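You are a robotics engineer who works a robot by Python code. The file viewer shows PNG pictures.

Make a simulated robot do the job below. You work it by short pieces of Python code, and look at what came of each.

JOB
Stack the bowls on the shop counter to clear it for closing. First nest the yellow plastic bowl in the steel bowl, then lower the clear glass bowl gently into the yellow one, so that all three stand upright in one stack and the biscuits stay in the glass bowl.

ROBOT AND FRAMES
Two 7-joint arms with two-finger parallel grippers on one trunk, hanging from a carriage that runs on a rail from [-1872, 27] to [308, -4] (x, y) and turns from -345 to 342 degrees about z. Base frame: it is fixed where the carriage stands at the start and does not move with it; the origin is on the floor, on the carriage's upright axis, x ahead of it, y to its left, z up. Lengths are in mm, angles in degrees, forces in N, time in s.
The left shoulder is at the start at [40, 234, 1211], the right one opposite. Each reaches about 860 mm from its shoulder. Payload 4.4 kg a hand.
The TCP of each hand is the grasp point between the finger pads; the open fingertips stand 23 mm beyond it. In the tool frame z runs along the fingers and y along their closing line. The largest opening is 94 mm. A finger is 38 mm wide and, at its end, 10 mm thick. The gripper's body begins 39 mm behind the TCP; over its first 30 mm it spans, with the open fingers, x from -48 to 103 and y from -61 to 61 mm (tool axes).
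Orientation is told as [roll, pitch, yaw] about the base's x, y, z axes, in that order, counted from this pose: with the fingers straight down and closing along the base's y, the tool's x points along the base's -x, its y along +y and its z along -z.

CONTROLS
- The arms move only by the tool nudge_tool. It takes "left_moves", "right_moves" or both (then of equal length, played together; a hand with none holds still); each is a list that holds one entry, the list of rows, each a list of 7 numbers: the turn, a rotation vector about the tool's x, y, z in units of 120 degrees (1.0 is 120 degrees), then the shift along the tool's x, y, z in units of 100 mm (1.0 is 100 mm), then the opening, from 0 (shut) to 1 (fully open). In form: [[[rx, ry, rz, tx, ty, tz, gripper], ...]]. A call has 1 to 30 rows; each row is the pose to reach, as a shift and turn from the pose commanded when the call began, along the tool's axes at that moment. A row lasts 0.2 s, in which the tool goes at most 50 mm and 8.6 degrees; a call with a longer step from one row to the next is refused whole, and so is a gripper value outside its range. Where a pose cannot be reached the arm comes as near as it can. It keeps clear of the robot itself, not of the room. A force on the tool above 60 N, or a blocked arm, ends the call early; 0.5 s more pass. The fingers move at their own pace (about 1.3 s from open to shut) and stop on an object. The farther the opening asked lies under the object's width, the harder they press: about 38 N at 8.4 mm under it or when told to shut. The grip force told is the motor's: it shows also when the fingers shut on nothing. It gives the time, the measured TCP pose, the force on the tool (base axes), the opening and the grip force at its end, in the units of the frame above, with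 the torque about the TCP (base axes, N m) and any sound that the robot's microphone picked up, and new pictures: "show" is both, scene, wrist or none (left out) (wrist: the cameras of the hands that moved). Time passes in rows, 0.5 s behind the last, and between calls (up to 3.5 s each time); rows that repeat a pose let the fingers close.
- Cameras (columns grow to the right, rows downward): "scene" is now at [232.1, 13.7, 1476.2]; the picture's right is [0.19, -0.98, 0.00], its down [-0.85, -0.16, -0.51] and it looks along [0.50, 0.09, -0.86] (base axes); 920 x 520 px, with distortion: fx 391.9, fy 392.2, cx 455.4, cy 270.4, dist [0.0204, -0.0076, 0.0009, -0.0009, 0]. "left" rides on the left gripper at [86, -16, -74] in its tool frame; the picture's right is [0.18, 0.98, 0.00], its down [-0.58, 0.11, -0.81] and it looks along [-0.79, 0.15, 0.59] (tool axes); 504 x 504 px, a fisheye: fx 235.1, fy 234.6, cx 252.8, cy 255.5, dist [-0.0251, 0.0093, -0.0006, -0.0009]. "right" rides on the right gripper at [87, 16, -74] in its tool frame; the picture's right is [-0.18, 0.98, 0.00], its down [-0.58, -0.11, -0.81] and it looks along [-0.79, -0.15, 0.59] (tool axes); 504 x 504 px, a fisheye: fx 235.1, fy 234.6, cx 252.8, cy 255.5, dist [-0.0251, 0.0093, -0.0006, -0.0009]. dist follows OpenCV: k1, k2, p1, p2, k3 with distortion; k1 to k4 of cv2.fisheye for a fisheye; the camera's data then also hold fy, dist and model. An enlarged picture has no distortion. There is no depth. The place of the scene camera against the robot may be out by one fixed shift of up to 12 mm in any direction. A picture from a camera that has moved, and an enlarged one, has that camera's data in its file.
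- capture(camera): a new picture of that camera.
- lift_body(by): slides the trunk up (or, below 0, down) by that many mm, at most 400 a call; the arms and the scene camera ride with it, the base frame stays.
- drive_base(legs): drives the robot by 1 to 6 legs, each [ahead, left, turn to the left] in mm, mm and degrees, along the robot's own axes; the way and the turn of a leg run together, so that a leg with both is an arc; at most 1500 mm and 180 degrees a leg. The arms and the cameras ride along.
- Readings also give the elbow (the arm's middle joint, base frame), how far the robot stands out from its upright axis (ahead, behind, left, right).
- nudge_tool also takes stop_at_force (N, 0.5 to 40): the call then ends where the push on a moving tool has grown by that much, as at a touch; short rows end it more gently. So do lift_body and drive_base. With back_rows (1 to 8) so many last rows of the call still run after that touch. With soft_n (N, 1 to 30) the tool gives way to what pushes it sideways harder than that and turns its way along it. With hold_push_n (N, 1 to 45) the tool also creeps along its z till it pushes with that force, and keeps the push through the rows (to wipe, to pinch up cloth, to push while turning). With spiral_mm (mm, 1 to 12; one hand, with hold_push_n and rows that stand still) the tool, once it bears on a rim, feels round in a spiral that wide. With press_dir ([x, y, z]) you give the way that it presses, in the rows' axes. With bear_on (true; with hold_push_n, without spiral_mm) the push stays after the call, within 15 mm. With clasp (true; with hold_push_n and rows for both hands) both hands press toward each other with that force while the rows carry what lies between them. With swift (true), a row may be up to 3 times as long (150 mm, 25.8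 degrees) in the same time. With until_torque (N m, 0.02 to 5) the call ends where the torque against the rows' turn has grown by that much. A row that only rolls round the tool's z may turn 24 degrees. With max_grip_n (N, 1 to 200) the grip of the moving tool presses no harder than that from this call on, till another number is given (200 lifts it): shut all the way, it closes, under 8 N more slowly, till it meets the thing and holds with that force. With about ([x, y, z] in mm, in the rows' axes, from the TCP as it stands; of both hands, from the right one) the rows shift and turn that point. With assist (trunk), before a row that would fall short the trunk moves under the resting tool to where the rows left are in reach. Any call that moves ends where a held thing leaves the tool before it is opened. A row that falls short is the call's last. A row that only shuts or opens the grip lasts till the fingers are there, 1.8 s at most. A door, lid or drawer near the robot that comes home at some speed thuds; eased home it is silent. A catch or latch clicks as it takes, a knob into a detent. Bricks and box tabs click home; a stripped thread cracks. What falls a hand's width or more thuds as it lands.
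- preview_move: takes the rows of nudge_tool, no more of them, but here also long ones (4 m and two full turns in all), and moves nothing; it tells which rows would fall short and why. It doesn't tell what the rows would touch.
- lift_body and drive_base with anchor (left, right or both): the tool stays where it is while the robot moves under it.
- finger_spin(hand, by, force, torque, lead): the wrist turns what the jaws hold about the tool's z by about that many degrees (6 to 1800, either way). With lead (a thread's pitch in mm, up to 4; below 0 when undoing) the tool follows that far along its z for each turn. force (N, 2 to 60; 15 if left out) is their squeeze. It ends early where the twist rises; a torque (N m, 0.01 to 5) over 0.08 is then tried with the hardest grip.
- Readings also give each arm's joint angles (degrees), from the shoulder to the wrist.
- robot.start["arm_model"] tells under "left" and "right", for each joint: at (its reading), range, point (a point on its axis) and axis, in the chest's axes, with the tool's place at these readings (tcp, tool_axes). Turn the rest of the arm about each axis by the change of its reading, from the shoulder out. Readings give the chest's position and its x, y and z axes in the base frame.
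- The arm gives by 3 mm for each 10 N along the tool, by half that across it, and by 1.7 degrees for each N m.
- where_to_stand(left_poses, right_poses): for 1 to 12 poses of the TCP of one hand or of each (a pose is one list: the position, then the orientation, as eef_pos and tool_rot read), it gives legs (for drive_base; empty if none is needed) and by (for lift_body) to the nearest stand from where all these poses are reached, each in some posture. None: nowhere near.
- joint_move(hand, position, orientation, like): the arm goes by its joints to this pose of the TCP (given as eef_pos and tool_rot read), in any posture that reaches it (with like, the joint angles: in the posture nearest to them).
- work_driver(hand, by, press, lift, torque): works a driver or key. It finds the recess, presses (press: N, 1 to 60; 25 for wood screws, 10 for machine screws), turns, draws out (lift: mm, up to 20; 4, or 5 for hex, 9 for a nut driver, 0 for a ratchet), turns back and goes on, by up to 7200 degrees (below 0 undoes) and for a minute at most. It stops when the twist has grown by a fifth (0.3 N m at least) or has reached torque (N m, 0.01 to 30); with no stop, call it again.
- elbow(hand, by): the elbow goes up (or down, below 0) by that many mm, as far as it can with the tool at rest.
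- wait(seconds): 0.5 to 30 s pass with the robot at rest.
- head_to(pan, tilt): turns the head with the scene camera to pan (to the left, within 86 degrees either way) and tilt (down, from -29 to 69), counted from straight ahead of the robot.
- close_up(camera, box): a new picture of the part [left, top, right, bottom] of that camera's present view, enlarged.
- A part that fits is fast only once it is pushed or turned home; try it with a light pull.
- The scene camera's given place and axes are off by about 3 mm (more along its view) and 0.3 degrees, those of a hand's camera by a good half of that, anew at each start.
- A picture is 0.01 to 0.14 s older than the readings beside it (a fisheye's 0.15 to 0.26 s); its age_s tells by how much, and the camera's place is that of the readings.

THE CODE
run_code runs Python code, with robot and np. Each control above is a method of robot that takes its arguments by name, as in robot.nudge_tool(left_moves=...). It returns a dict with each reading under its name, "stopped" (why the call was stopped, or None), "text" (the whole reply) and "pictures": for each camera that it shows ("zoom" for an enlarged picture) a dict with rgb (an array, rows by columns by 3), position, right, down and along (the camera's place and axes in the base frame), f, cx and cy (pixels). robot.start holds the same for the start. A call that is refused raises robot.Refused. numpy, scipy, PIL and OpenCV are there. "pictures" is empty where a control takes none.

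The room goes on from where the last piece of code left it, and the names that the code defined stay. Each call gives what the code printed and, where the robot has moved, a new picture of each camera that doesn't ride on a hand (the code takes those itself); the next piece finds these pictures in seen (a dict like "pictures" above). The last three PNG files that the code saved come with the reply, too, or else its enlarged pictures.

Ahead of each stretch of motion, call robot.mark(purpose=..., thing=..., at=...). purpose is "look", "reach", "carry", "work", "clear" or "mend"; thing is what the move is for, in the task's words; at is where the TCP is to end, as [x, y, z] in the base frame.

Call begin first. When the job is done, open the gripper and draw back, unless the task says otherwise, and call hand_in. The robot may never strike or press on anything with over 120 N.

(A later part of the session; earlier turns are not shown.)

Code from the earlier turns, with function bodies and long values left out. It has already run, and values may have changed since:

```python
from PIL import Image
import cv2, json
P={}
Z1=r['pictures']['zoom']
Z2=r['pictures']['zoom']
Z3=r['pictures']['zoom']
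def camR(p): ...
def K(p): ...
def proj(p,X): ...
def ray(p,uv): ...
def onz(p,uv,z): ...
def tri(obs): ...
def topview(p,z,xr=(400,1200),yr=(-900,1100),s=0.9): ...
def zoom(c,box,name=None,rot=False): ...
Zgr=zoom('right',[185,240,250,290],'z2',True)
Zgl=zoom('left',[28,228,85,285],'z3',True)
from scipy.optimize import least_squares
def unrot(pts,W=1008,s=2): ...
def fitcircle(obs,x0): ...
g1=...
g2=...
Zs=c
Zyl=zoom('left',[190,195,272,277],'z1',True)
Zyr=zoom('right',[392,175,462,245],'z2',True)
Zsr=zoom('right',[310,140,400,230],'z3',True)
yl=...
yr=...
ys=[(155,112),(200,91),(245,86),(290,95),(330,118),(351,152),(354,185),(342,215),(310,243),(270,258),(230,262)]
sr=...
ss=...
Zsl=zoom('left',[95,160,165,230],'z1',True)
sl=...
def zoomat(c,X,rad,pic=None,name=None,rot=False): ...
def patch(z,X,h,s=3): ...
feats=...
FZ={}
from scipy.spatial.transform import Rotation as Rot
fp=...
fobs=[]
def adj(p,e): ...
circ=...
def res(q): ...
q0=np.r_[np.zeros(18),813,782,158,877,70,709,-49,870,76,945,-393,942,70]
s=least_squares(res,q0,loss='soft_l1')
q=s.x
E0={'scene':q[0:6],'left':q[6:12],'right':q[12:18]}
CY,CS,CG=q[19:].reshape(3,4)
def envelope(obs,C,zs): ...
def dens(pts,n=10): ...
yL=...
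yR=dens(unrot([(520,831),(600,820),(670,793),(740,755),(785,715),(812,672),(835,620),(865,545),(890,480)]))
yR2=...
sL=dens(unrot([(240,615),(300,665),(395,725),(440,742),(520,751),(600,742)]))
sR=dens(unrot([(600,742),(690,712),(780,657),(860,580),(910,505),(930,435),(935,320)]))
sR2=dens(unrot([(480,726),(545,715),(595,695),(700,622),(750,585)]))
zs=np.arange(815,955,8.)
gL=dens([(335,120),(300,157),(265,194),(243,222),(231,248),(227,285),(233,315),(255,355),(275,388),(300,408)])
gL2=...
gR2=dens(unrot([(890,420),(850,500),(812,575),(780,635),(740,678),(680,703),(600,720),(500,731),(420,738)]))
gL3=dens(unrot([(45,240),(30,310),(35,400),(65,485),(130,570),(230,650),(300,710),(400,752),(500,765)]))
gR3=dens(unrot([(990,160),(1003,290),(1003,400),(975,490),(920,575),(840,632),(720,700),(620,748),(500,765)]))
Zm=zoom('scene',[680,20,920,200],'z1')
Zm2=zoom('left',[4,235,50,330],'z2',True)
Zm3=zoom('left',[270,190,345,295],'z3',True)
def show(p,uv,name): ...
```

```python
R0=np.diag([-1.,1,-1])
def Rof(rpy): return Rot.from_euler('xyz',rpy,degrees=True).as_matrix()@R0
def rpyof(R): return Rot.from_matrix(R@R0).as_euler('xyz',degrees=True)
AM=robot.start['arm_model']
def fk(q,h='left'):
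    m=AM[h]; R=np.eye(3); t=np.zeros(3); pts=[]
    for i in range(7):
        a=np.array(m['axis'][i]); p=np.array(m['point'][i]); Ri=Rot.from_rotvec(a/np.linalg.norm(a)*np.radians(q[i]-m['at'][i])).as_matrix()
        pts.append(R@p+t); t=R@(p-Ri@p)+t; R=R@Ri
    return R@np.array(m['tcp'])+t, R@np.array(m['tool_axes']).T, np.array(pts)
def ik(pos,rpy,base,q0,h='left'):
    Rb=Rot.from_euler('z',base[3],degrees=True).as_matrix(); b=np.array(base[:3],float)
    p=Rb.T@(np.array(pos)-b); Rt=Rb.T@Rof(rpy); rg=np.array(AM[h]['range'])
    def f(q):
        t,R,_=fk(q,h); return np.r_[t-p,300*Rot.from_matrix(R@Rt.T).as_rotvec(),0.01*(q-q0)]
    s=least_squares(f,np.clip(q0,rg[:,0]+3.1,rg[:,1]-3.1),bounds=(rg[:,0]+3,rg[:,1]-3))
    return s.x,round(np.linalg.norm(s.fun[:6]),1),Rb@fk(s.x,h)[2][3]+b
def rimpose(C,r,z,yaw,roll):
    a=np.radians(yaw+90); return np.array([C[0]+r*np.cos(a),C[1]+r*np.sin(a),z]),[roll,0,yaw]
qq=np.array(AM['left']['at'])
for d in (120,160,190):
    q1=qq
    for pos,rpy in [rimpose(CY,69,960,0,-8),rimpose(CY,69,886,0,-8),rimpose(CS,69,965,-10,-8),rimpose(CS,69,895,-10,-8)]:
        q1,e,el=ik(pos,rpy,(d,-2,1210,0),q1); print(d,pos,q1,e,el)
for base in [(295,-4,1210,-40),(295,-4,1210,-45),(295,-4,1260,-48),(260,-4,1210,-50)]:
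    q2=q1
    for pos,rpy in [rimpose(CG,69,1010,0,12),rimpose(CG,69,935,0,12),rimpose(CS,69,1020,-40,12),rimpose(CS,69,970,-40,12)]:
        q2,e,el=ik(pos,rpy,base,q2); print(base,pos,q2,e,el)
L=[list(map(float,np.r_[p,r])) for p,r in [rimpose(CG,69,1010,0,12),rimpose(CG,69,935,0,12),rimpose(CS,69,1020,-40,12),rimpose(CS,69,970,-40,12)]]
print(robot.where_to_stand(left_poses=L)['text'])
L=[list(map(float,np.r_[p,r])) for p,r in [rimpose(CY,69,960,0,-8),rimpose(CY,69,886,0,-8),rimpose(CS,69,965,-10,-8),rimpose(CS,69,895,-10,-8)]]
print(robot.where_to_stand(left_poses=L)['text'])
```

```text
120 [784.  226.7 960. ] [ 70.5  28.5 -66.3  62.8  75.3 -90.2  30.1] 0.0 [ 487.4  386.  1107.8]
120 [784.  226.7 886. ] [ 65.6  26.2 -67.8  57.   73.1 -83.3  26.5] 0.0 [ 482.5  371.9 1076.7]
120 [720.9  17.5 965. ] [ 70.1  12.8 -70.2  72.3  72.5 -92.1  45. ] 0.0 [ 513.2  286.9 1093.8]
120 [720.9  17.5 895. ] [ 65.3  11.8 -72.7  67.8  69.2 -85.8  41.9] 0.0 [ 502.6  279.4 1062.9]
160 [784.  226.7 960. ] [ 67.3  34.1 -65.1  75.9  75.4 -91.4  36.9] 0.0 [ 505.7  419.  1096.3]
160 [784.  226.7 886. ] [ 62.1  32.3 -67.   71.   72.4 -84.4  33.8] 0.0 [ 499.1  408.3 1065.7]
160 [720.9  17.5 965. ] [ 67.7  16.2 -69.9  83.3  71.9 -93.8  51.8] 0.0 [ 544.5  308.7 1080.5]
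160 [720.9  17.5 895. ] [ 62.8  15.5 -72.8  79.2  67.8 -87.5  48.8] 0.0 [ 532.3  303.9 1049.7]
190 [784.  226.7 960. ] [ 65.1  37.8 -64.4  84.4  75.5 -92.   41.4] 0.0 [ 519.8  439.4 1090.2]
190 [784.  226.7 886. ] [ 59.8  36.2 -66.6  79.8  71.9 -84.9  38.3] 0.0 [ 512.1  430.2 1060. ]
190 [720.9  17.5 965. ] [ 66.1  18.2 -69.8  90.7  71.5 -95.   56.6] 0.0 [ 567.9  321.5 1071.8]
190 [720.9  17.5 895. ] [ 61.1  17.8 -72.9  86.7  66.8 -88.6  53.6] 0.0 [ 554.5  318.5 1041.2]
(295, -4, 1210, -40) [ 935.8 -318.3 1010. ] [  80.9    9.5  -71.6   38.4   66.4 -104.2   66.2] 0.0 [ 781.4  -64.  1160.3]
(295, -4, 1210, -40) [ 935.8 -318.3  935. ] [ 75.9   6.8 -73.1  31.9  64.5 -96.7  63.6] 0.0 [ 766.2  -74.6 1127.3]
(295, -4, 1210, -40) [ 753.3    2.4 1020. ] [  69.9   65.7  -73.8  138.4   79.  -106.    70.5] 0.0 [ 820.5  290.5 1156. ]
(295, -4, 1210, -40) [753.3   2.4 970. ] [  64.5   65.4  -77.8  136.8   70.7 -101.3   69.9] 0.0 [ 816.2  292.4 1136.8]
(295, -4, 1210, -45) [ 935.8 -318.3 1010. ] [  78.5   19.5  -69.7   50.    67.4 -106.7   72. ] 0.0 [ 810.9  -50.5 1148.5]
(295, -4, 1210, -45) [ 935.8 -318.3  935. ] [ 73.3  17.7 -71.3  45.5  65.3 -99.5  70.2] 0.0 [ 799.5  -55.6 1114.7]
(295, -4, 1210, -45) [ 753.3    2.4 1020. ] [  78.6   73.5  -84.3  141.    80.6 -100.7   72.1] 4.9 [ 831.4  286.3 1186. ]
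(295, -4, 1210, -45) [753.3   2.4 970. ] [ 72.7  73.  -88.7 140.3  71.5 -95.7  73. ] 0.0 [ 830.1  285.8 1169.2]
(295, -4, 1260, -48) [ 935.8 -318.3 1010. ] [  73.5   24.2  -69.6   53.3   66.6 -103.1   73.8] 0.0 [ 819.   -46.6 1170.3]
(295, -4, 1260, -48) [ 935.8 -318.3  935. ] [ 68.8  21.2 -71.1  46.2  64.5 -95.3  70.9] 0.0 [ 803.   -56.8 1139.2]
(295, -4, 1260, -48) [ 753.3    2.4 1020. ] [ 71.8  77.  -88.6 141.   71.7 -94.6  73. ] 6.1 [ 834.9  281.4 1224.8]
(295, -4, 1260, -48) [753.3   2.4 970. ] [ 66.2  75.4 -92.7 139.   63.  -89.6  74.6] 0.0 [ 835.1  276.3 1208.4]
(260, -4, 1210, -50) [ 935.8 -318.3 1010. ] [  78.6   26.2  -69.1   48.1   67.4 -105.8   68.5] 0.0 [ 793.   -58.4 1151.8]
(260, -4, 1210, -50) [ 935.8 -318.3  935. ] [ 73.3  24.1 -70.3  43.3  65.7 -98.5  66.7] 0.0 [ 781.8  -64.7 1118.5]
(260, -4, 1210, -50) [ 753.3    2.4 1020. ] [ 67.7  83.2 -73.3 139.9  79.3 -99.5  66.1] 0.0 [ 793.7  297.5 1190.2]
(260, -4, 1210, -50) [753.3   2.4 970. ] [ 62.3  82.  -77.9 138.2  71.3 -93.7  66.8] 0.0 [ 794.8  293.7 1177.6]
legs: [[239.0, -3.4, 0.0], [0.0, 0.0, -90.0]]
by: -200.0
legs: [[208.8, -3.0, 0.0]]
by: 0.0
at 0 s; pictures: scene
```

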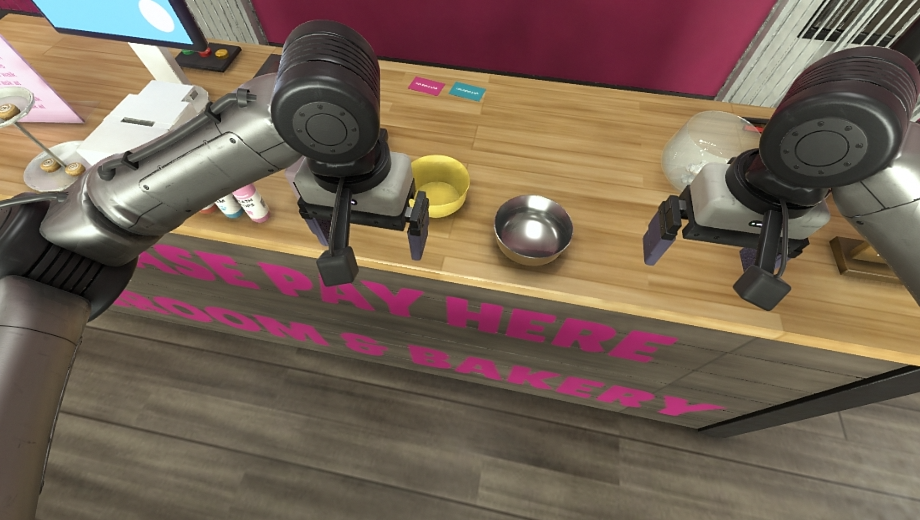

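```python
ST=dict(robot.start)
def upd(r,quiet=False):
    for k,v in r.items():
        if k!='pictures': ST[k]=v
    for c,p in r.get('pictures',{}).items():
        if c!='zoom': P[c]=p
    if not quiet: print('stopped',r['stopped'],'| t',r.get('time_s'),'| pos',r.get('left_eef_pos'),r.get('left_tool_rot'),'F',r.get('left_ft_force'),'M',r.get('left_moment'),'w',r.get('left_grip_width'),r.get('left_grasp_force'),'\n  q',r.get('left_joint angles'),'elbow',r.get('left_elbow'),'base',r.get('robot x, y, heading'),r.get('chest position'),[ (k,v) for k,v in r.items() if 'sound' in k or 'mean' in k])
    return r
def cur(h='left'): return np.array(ST[h+'_eef_pos'],float),Rof(ST[h+'_tool_rot'])
def torows(poses,p0,Rc):
    rows=[]
    for p,R,g in poses:
        rv=np.degrees(Rot.from_matrix(Rc.T@R).as_rotvec())/120; t=Rc.T@(p-p0)/100
        rows.append([float(x) for x in np.r_[rv,t,np.clip(g/94.,0,1)]])
    return rows
from scipy.special import comb
def bez(ctrl,n=400):
    ctrl=np.array(ctrl,float); k=len(ctrl)-1; u=np.linspace(0,1,n)[:,None]
    return sum(comb(k,i)*u**i*(1-u)**(k-i)*ctrl[i] for i in range(k+1))
def path(p0,Rs,ctrl,Re,n,g0,g1,rspan=(0,1),gspan=(0,0.7)):
    B=bez([p0]+list(ctrl)); L=np.r_[0,np.cumsum(np.linalg.norm(np.diff(B,axis=0),axis=1))]
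    rv=Rot.from_matrix(Re@Rs.T).as_rotvec(); out=[]
    for i in range(1,n+1):
        u=i/n; s=0.5-0.5*np.cos(np.pi*u)
        p=np.array([np.interp(s*L[-1],L,B[:,j]) for j in range(3)])
        w=np.clip((u-rspan[0])/(rspan[1]-rspan[0]),0,1); w=0.5-0.5*np.cos(np.pi*w)
        wg=np.clip((u-gspan[0])/(gspan[1]-gspan[0]),0,1)
        out.append((p,Rot.from_rotvec(rv*w).as_matrix()@Rs,g0+(g1-g0)*wg))
    return out
pY,rY=rimpose(CY,68.6,886,0,-8)
zY=Rof(rY)[:,2]; preY=pY-zY*40
print(pY,preY)
robot.mark(purpose='reach',thing='yellow plastic bowl',at=[float(x) for x in pY])
r=upd(robot.drive_base(legs=[[160,-1.7,0]]))
print(r['text'])
p0,Rc=cur()
poses=path(p0,Rc,[preY-zY*110+[-20,0,0],preY],Rof(rY),13,36,36)
rows=torows(poses,p0,Rc)
print(robot.preview_move(left_moves=[rows])['text'])
```

```text
[784.  226.3 886. ] [784.  231.9 925.6]
stopped None | t 1.9 | pos [626.9, 146.8, 1126.9] [0.0, 0.0, -0.2] F [-0.8, 0.4, 0.7] M [-0.01, -0.03, 0.01] w 94.2 0.1 
  q [76.6, 34.9, -59.4, 112.4, 88.0, -115.2, 74.1] elbow [518.1, 420.7, 1152.2] base [157.8, -4.1, -0.2] [157.5, -1.1, 1211.6] []
time_s: 1.9
left_eef_pos: [626.9, 146.8, 1126.9]
left_tool_rot: [0.0, 0.0, -0.2]
left_ft_force: [-0.8, 0.4, 0.7]
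left_moment: [-0.01, -0.03, 0.01]
left_grip_width: 94.2
left_grasp_force: 0.1
left_joint angles: [76.6, 34.9, -59.4, 112.4, 88.0, -115.2, 74.1]
left_elbow: [518.1, 420.7, 1152.2]
right_eef_pos: [668.8, -212.4, 1123.8]
right_tool_rot: [0.0, 0.0, -0.3]
right_ft_force: [-0.7, 0.3, 0.6]
right_moment: [-0.04, 0.0, 0.01]
right_grip_width: 94.1
right_grasp_force: 0.2
right_joint angles: [75.4, 39.3, -57.3, 104.8, 84.3, -115.2, 61.0]
right_elbow: [494.9, -454.6, 1153.3]
trunk travel left (down, up): [-348.0, 422.0]
robot x, y, heading: [157.8, -4.1, -0.2]
stands out: [564.0, 94.0, 505.0, 533.0]
chest position: [157.5, -1.1, 1211.6]
chest axes: [[1.0, -0.0038, -0.0003], [0.0038, 1.0, 0.0], [0.0003, 0.0, 1.0]]
head pan, tilt: [10.7, 59.4]
every row is in reach
at 2 s; pictures: scene
```

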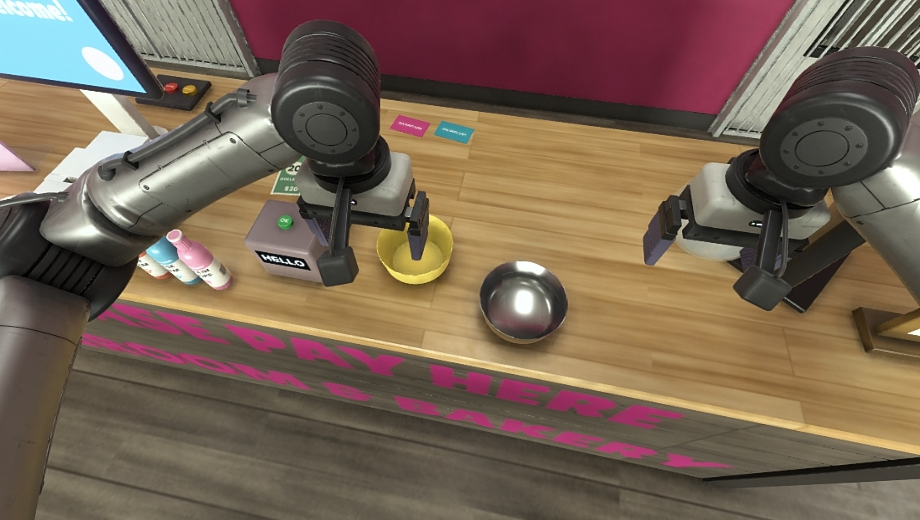

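```python
def cap(*cs):
    for c in cs: P[c]=robot.capture(camera=c)['pictures'][c]
cap('scene','left','right'); P1=dict(P)
Y1l=zoomat('left',CY[:3]-[0,0,15],100); S1l=zoomat('left',CS[:3]-[0,0,15],100)
Y1s=zoomat('scene',CY[:3]-[0,0,15],100); S1s=zoomat('scene',CS[:3]-[0,0,15],100)
Y1r=zoomat('right',CY[:3]-[0,0,15],90); S1r=zoomat('right',CS[:3]-[0,0,15],100)
G1r=zoomat('right',CG[:3]-[0,0,60],150)
r=upd(robot.nudge_tool(left_moves=[rows],show='wrist'))
cap('scene','right','left'); P2=dict(P)
def mosaic(zs,name,rots=None,h=504):
    ims=[]
    for i,z in enumerate(zs):
        im=z['rgb']
        if im.shape[0]==im.shape[1]: im=im[::-1,::-1]
        ims.append(cv2.resize(im,(int(im.shape[1]*h/im.shape[0]),h),interpolation=cv2.INTER_CUBIC))
    Image.fromarray(np.hstack(ims)).save(name+'.png')
mosaic([P1['left'],P1['right'],G1r],'m1')
mosaic([P2['left'],P2['right']],'m2',h=900)
Y2l=zoomat('left',CY[:3],95,name='z1',rot=True)
```

```text
stopped None | t 4.9 | pos [784.9, 231.1, 926.9] [-8.0, -0.2, -0.1] F [0.3, -0.3, -0.4] M [-0.02, 0.02, -0.01] w 36.1 0.1 
  q [70.7, 35.8, -76.9, 73.7, 81.0, -82.2, 36.1] elbow [505.4, 423.3, 1112.4] base [158.2, -4.1, -0.2] [159.4, -2.1, 1211.4] []
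at 5 s; pictures: scene, m1.png, m2.png, z1.png
```

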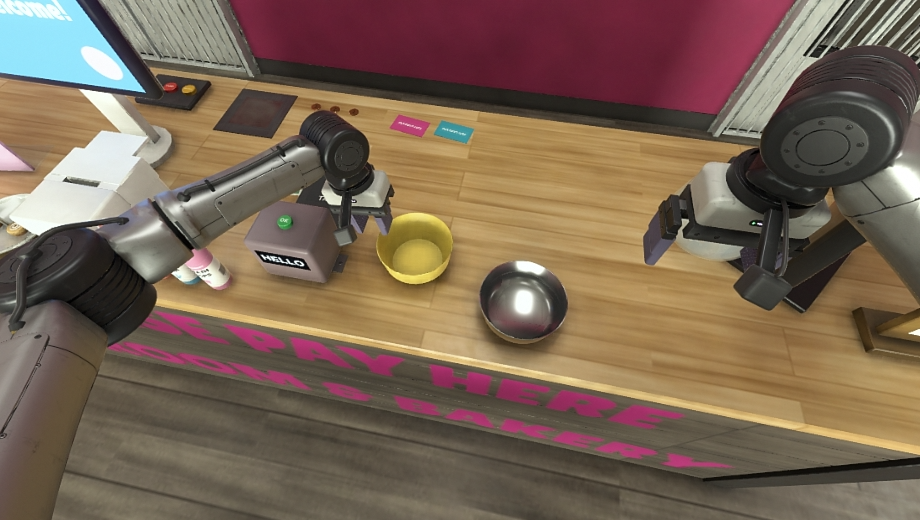

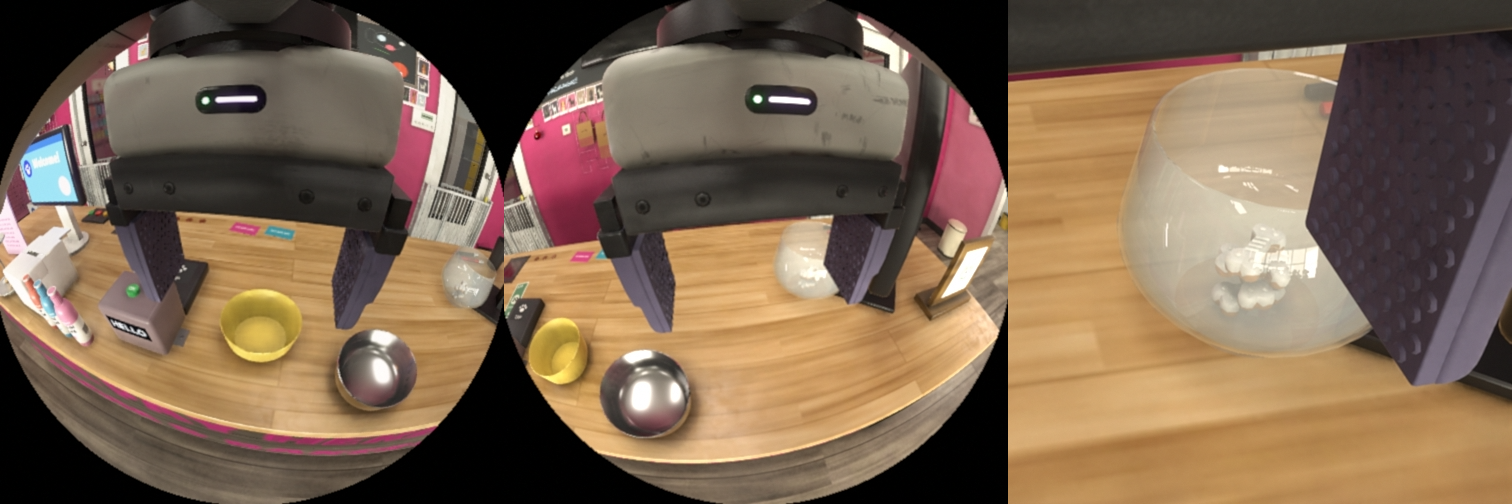

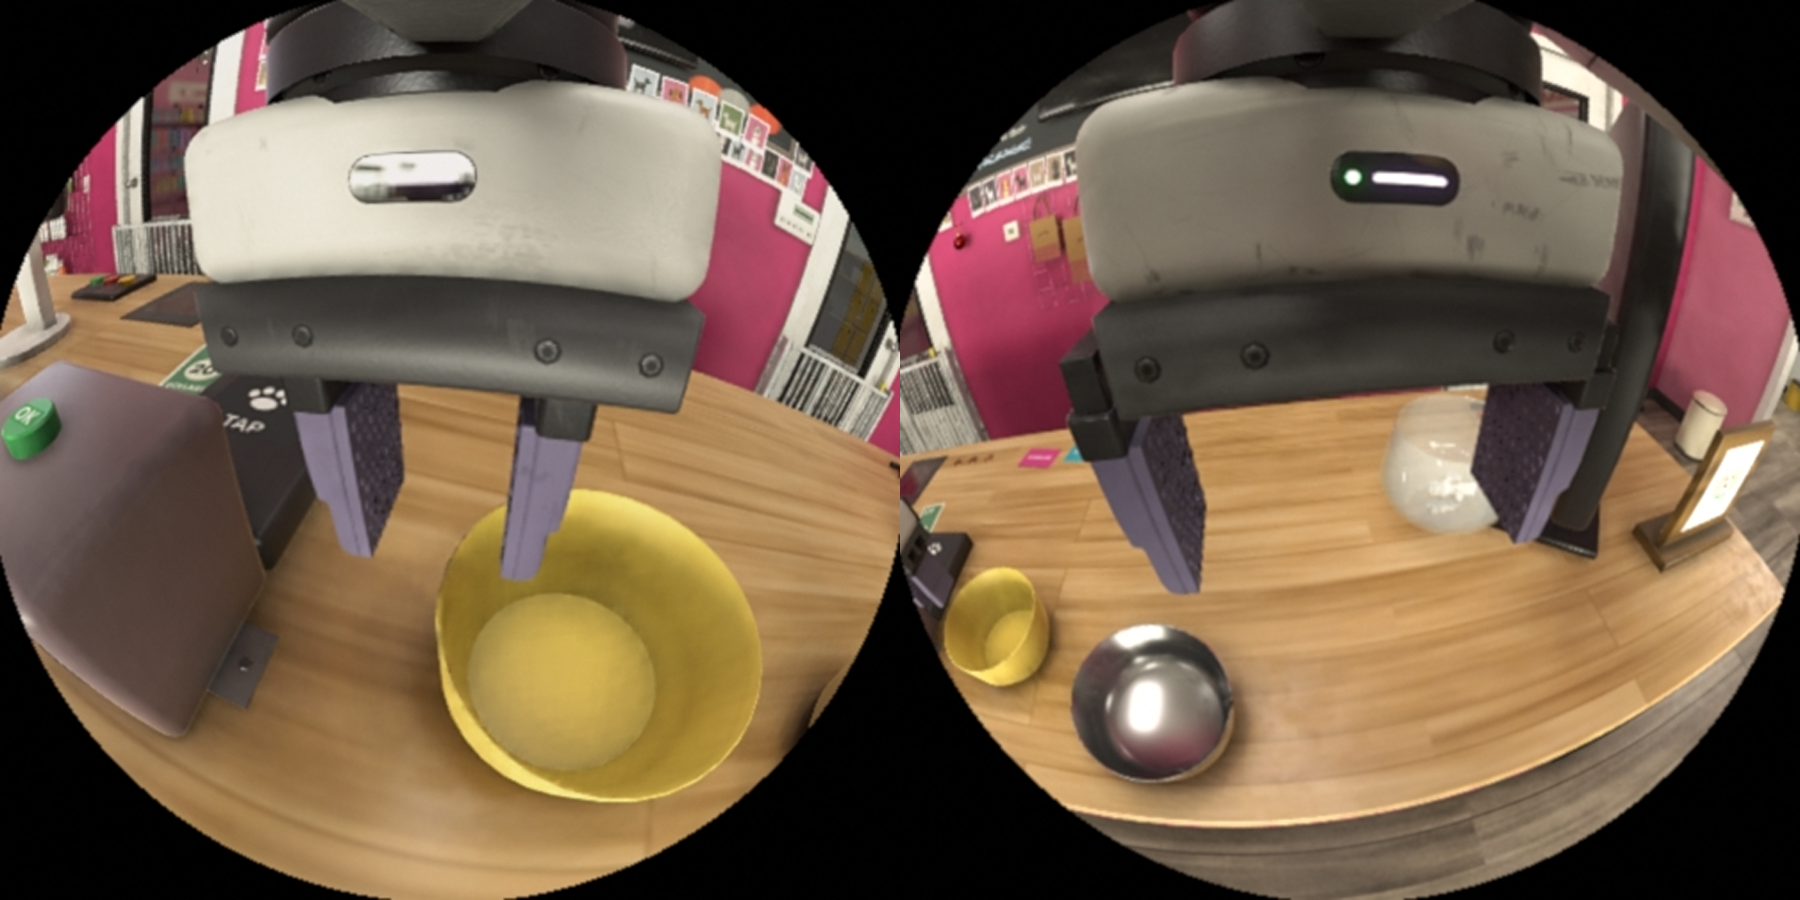

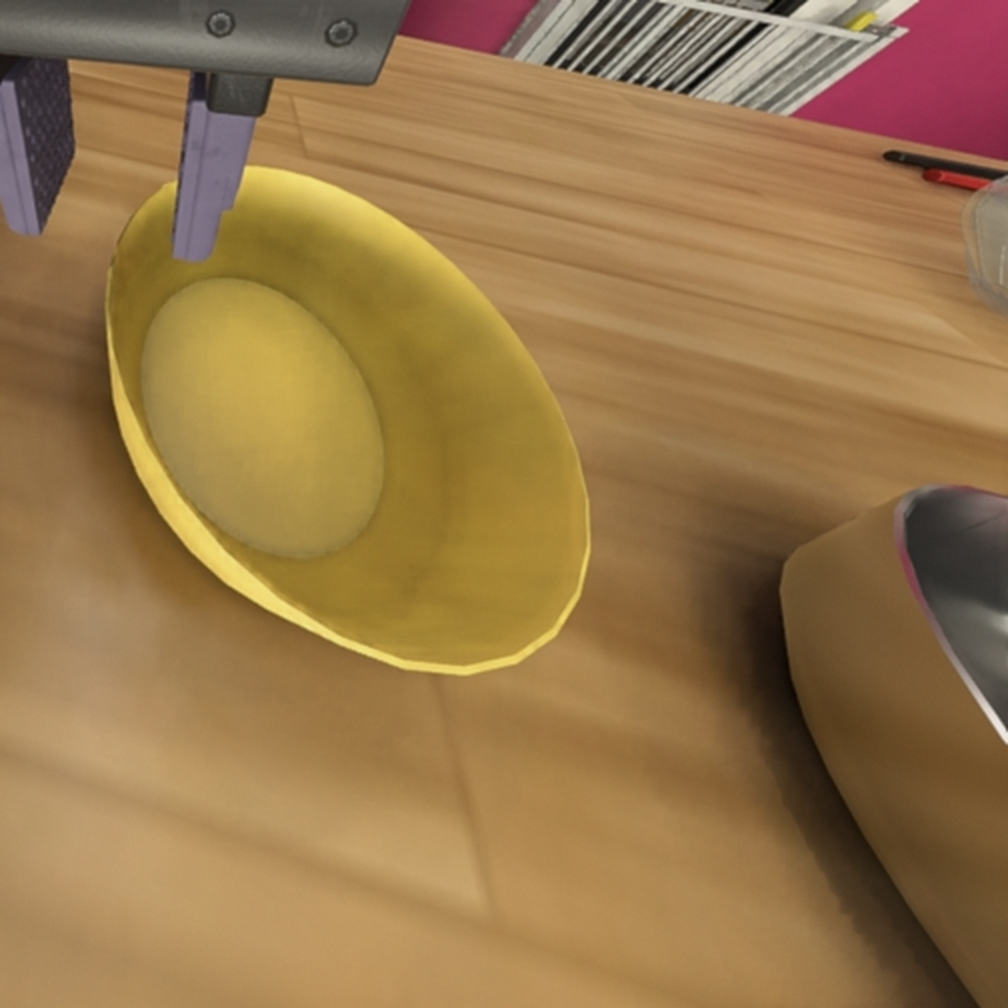

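```python
y2=unrot([(107,300),(113,255),(135,212),(165,184),(250,166),(310,177),(380,208),(450,272),(510,355),(560,430),(585,490),(591,550),(581,600),(557,637),(518,665),(468,675),(405,670)])
print(fitcircle([(Y2l,y2),(Zyl,yl),(Zyr,yr)],CY)); print(fitcircle([(Y2l,y2),(Zyl,yl)],CY))
def fitR(obs,x0,R):
    def res(q):
        out=[]
        for p,uv in obs:
            X=onz(p,uv,q[2]); out+=list(np.hypot(X[:,0]-q[0],X[:,1]-q[1])-R)
        return out
    s=least_squares(res,x0[:3],loss='soft_l1'); return s.x,np.round(s.fun,1)
print(fitR([(Y2l,y2)],CY,70.2))
p0,Rc=cur()
print('cam in tool',Rc.T@(Y2l['position']-p0))
def overlay(z,curves,name=None,s=2):
    im=cv2.resize(z['rgb'],None,fx=s,fy=s,interpolation=cv2.INTER_CUBIC).copy()
    for X,col in curves:
        for u,v in (proj(z,X)+0.5)*s-0.5:
            if abs(u)<5000 and abs(v)<5000: cv2.circle(im,(int(round(u)),int(round(v))),2,col,-1)
    if im.shape[0]==im.shape[1]: im=im[::-1,::-1].copy()
    if name: Image.fromarray(im).save(name+'.png')
    return im
def circ3(C,n=60): 
    a=np.linspace(0,2*np.pi,n,endpoint=False); return np.c_[C[0]+C[3]*np.cos(a),C[1]+C[3]*np.sin(a),np.full(n,C[2])]
def tips(p,R,w): return np.array([p+R@np.array([x,sg*(w/2+t),23]) for x in (-19,19) for sg in (-1,1) for t in (0,10)])
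F2=zoom('left',[180,140,340,300])
overlay(F2,[(tips(p0,Rc,36.1),(255,0,0)),(circ3(CY),(0,0,255))],'z1')
F2s=zoomat('scene',[784,190,890],110)
overlay(F2s,[(tips(p0,Rc,36.1),(255,0,0)),(circ3(CY),(0,0,255))],'z2')
a=overlay(S1l,[(circ3(CS),(0,255,0))]); b=overlay(S1r,[(circ3(CS),(0,255,0))])
Image.fromarray(np.hstack([a,b])).save('z3.png')
```

```text
(array([781.6, 158.1, 876.6,  70. ]), array([ 0.3,  0.4,  0.1,  0.2, -1. , -1. , -0.5, -6.1, -8.1, -3. , -0.5,  0.3,  0.6,  0.7,  0.9,  0.8,  1.1, -0.2, -0.3, -1. , -0.4, -0.7, -0.1, -0.5, -0.4,
        0.4,  1.1,  0.7,  0.1, -0.7, -0.4, -0.8, -0.6,  0.2,  1.1,  1.4,  1. ,  2.3,  1.2,  1. ,  1.3,  1.2,  1.1, -0.2, -0.9, -2.4, -1.9, -0.4]))
(array([781.2, 158.2, 876.4,  69.8]), array([ 0.3,  0.5,  0.3,  0.6, -0.4, -0.3,  0.2, -5.5, -7.8, -2.8, -0.3,  0.3,  0.6,  0.6,  0.7,  0.6,  0.8, -0.2, -0.1, -0.6,  0.2,  0.1,  0.7,  0.1,  0.1,
        0.6,  1.1,  0.6, -0.2, -1.1, -0.8, -1.2, -0.9]))
(array([780.9, 158.8, 875.7]), array([-0.8, -0.4, -0.3,  0.4,  0.2,  0.7,  1.5, -4.2, -6.7, -2. ,  0.2,  0.6,  0.6,  0.4,  0.3, -0. ,  0. ]))
cam in tool [ 85.7 -13.5 -72.6]
at 5 s; pictures: z1.png, z2.png
```

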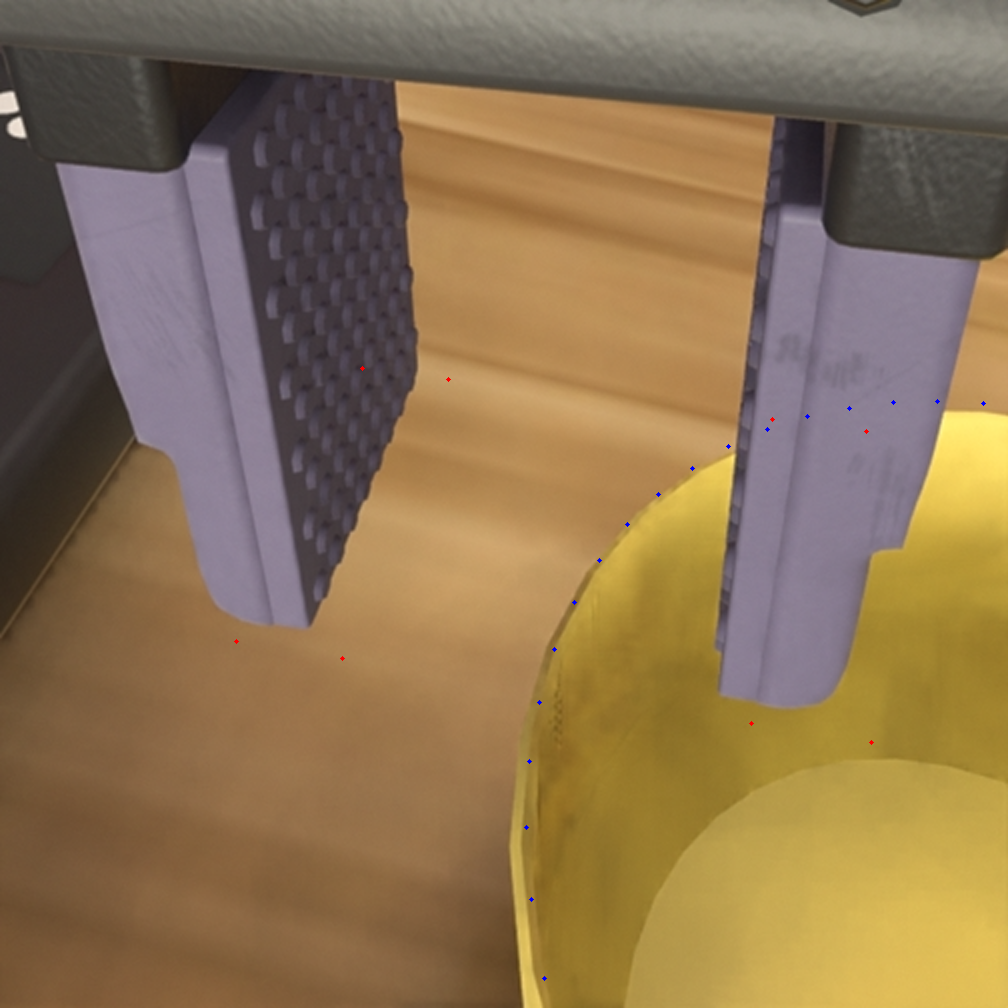

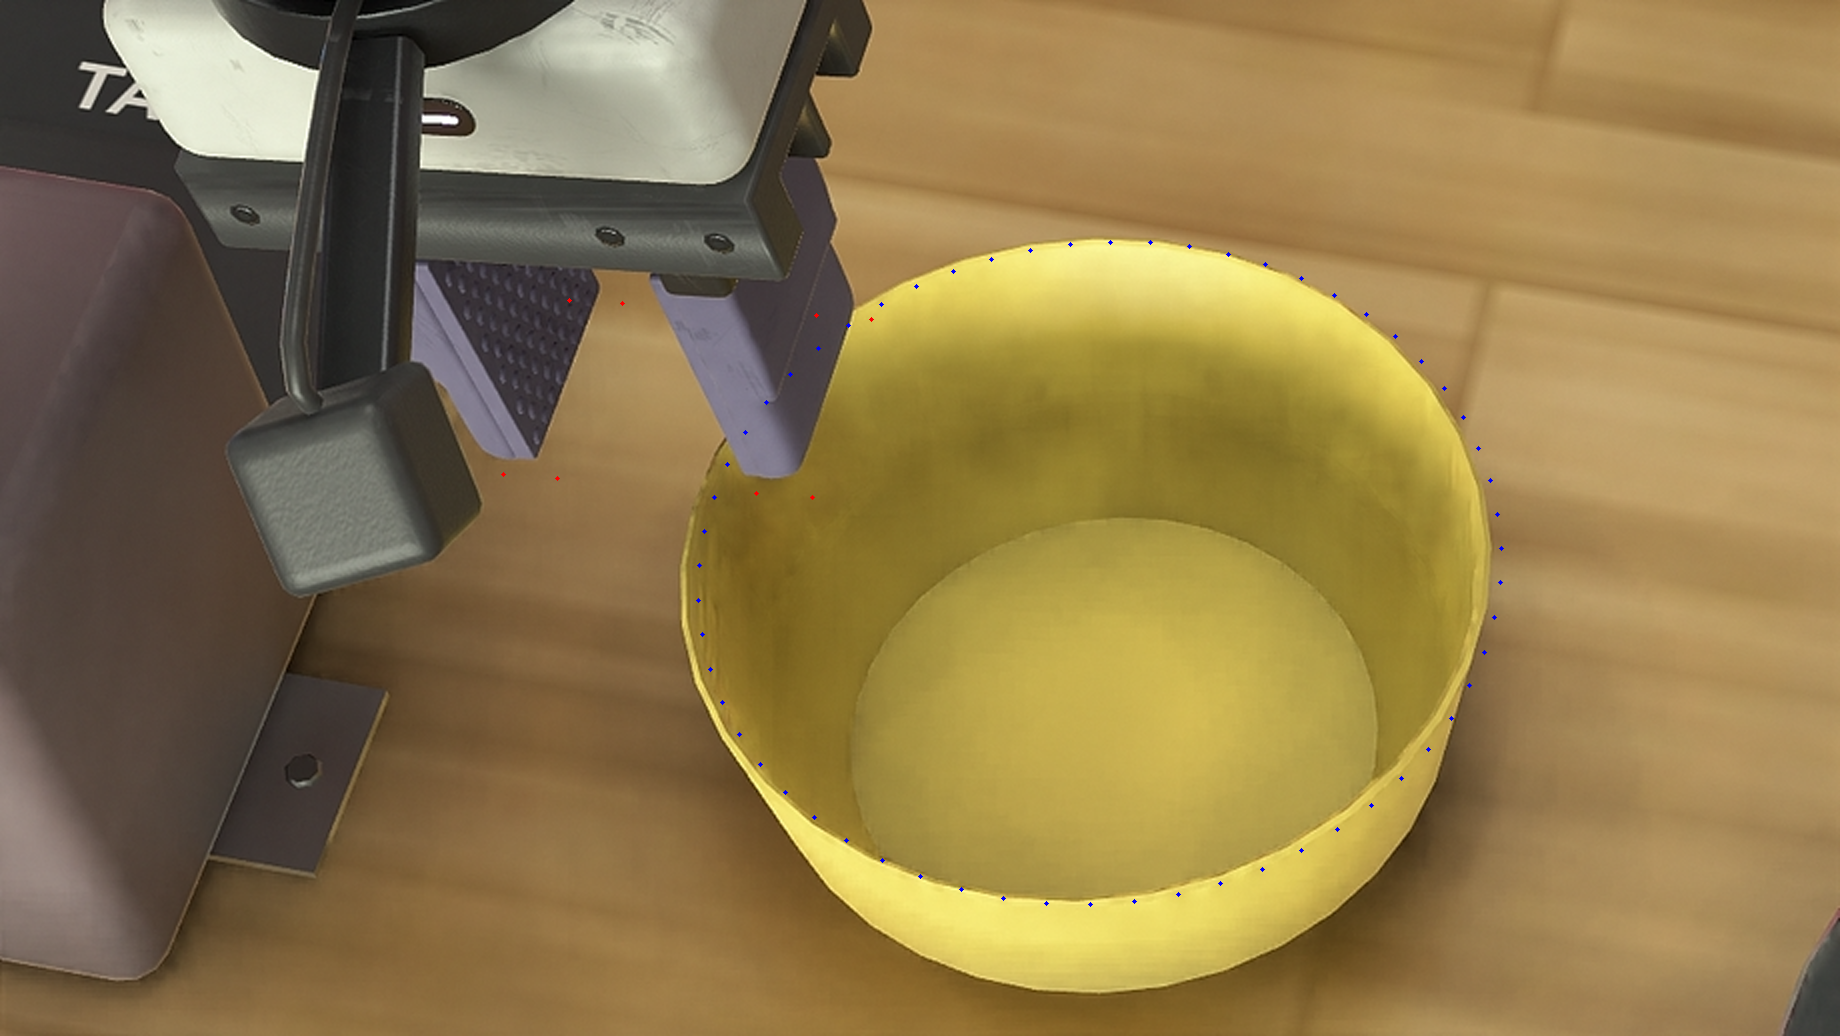

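```python
p0,Rc=cur()
d=np.array([-3.4,-5.9,-42.6])
poses=path(p0,Rc,[p0+d],Rc,6,36,22,gspan=(0.2,1))
poses.append((p0+d,Rc,0))
r=upd(robot.nudge_tool(left_moves=[torows(poses,p0,Rc)],show='wrist'))
cap('scene','left','right')
Y3l=zoom('left',[90,60,290,260],'z1',True)
Y3s=zoomat('scene',[784,190,880],110,name='z2')
```

```text
stopped None | t 6.9 | pos [780.1, 226.6, 883.3] [-8.3, -0.2, 0.0] F [0.6, 0.3, 2.2] M [-0.28, 0.0, 0.05] w 7.1 37.9 
  q [67.1, 34.5, -77.3, 71.9, 79.0, -78.5, 35.4] elbow [502.7, 417.8, 1090.7] base [158.2, -4.1, -0.2] [159.6, -2.1, 1211.5] []
at 7 s; pictures: scene, z1.png, z2.png
```

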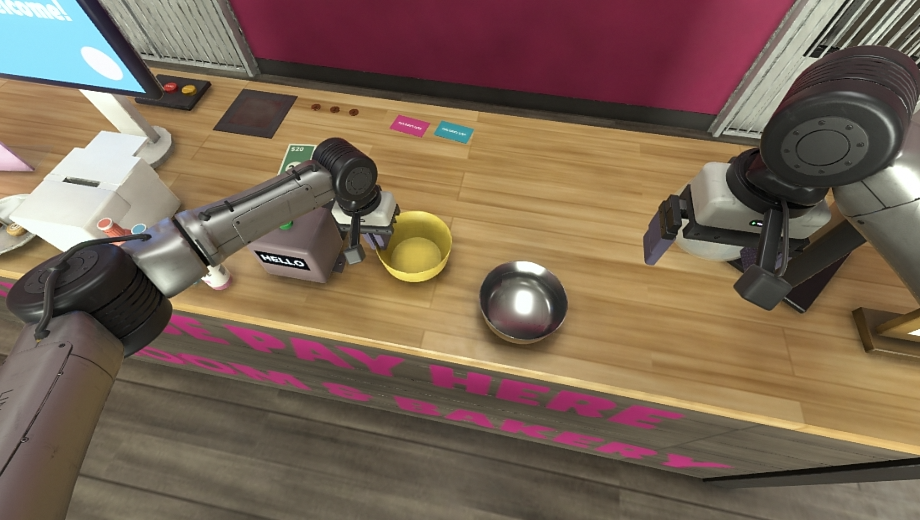

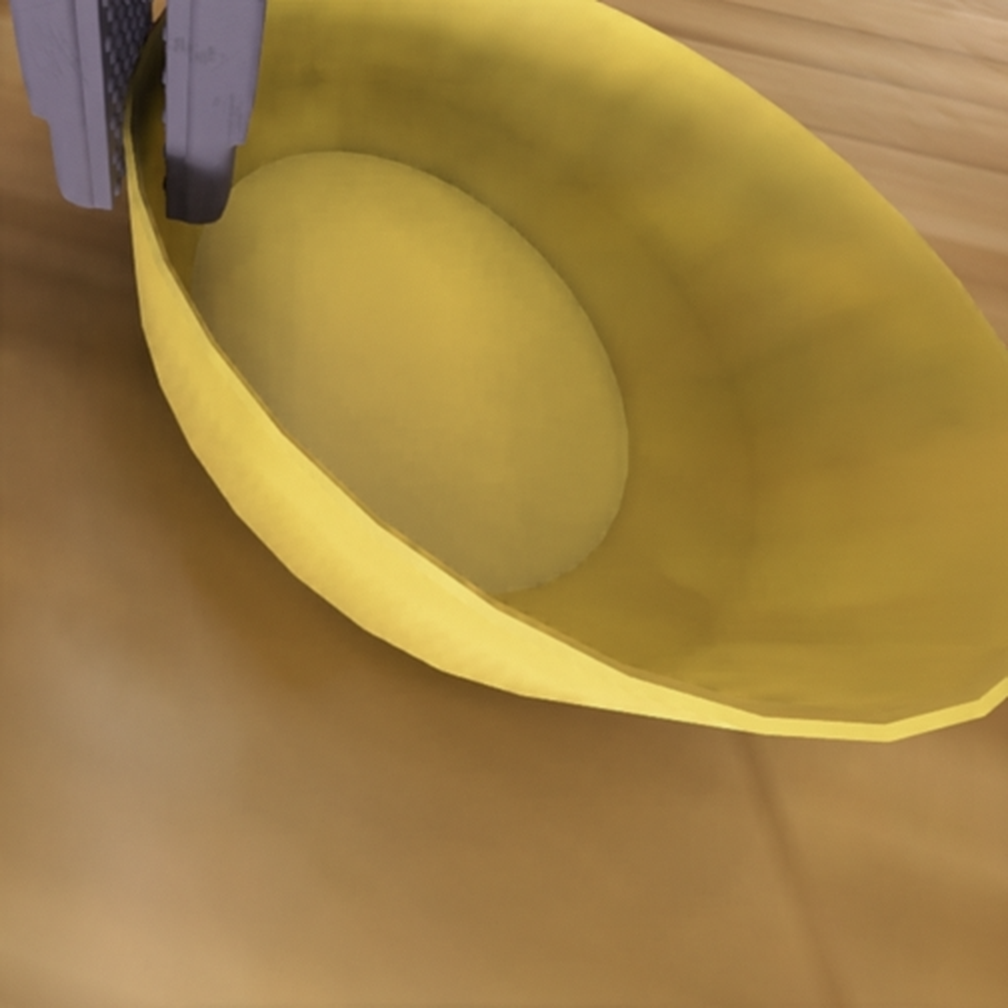

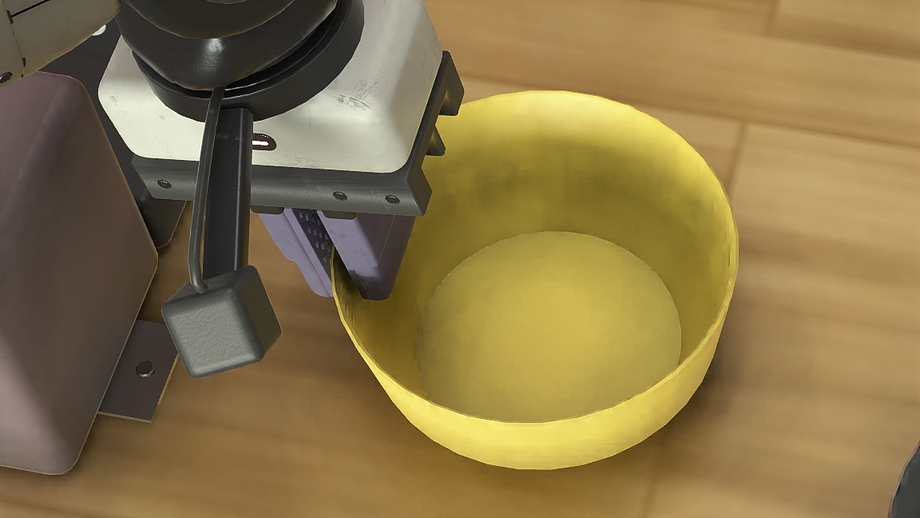

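```python
p0,Rc=cur(); pgY=p0.copy()
tgt=np.array([706,19,957.])
robot.mark(purpose='carry',thing='yellow plastic bowl',at=[706,19,893])
poses=path(p0,Rc,[p0+[0,0,130],tgt+[10,30,35],tgt],Rc,14,0,0)
print(np.array([p for p,_,_ in poses]))
r=upd(robot.nudge_tool(left_moves=[torows(poses,p0,Rc)],show='wrist'))
cap('scene','left','right'); P4=dict(P)
Y4s=zoomat('scene',[707,-45,900],125,name='z1')
Y4r=zoomat('right',[707,-45,900],110,name='z2',rot=True)
mosaic([P['left']],'m1',h=1008)
```

```text
[[780.1 226.6 886.8]
 [779.8 225.9 897.3]
 [778.7 222.8 913.7]
 [775.7 214.5 934.2]
 [769.9 198.4 954.6]
 [761.4 174.6 970.4]
 [751.3 146.5 979.8]
 [740.7 117.2 983.5]
 [730.7  89.1 982.7]
 [721.8  64.2 978.5]
 [714.7  43.9 972.4]
 [709.6  29.5 965.4]
 [706.8  21.4 959.5]
 [706.   19.  957. ]]
stopped None | t 10.2 | pos [707.3, 17.7, 956.3] [-7.9, -0.1, -0.2] F [-0.3, -1.1, -0.6] M [0.07, 0.0, 0.0] w 7.0 38.1 
  q [71.9, 19.2, -79.1, 87.4, 75.8, -86.6, 66.0] elbow [548.3, 323.5, 1106.5] base [158.2, -4.1, -0.2] [157.8, -1.4, 1211.3] []
at 10 s; pictures: scene, z1.png, z2.png, m1.png
```

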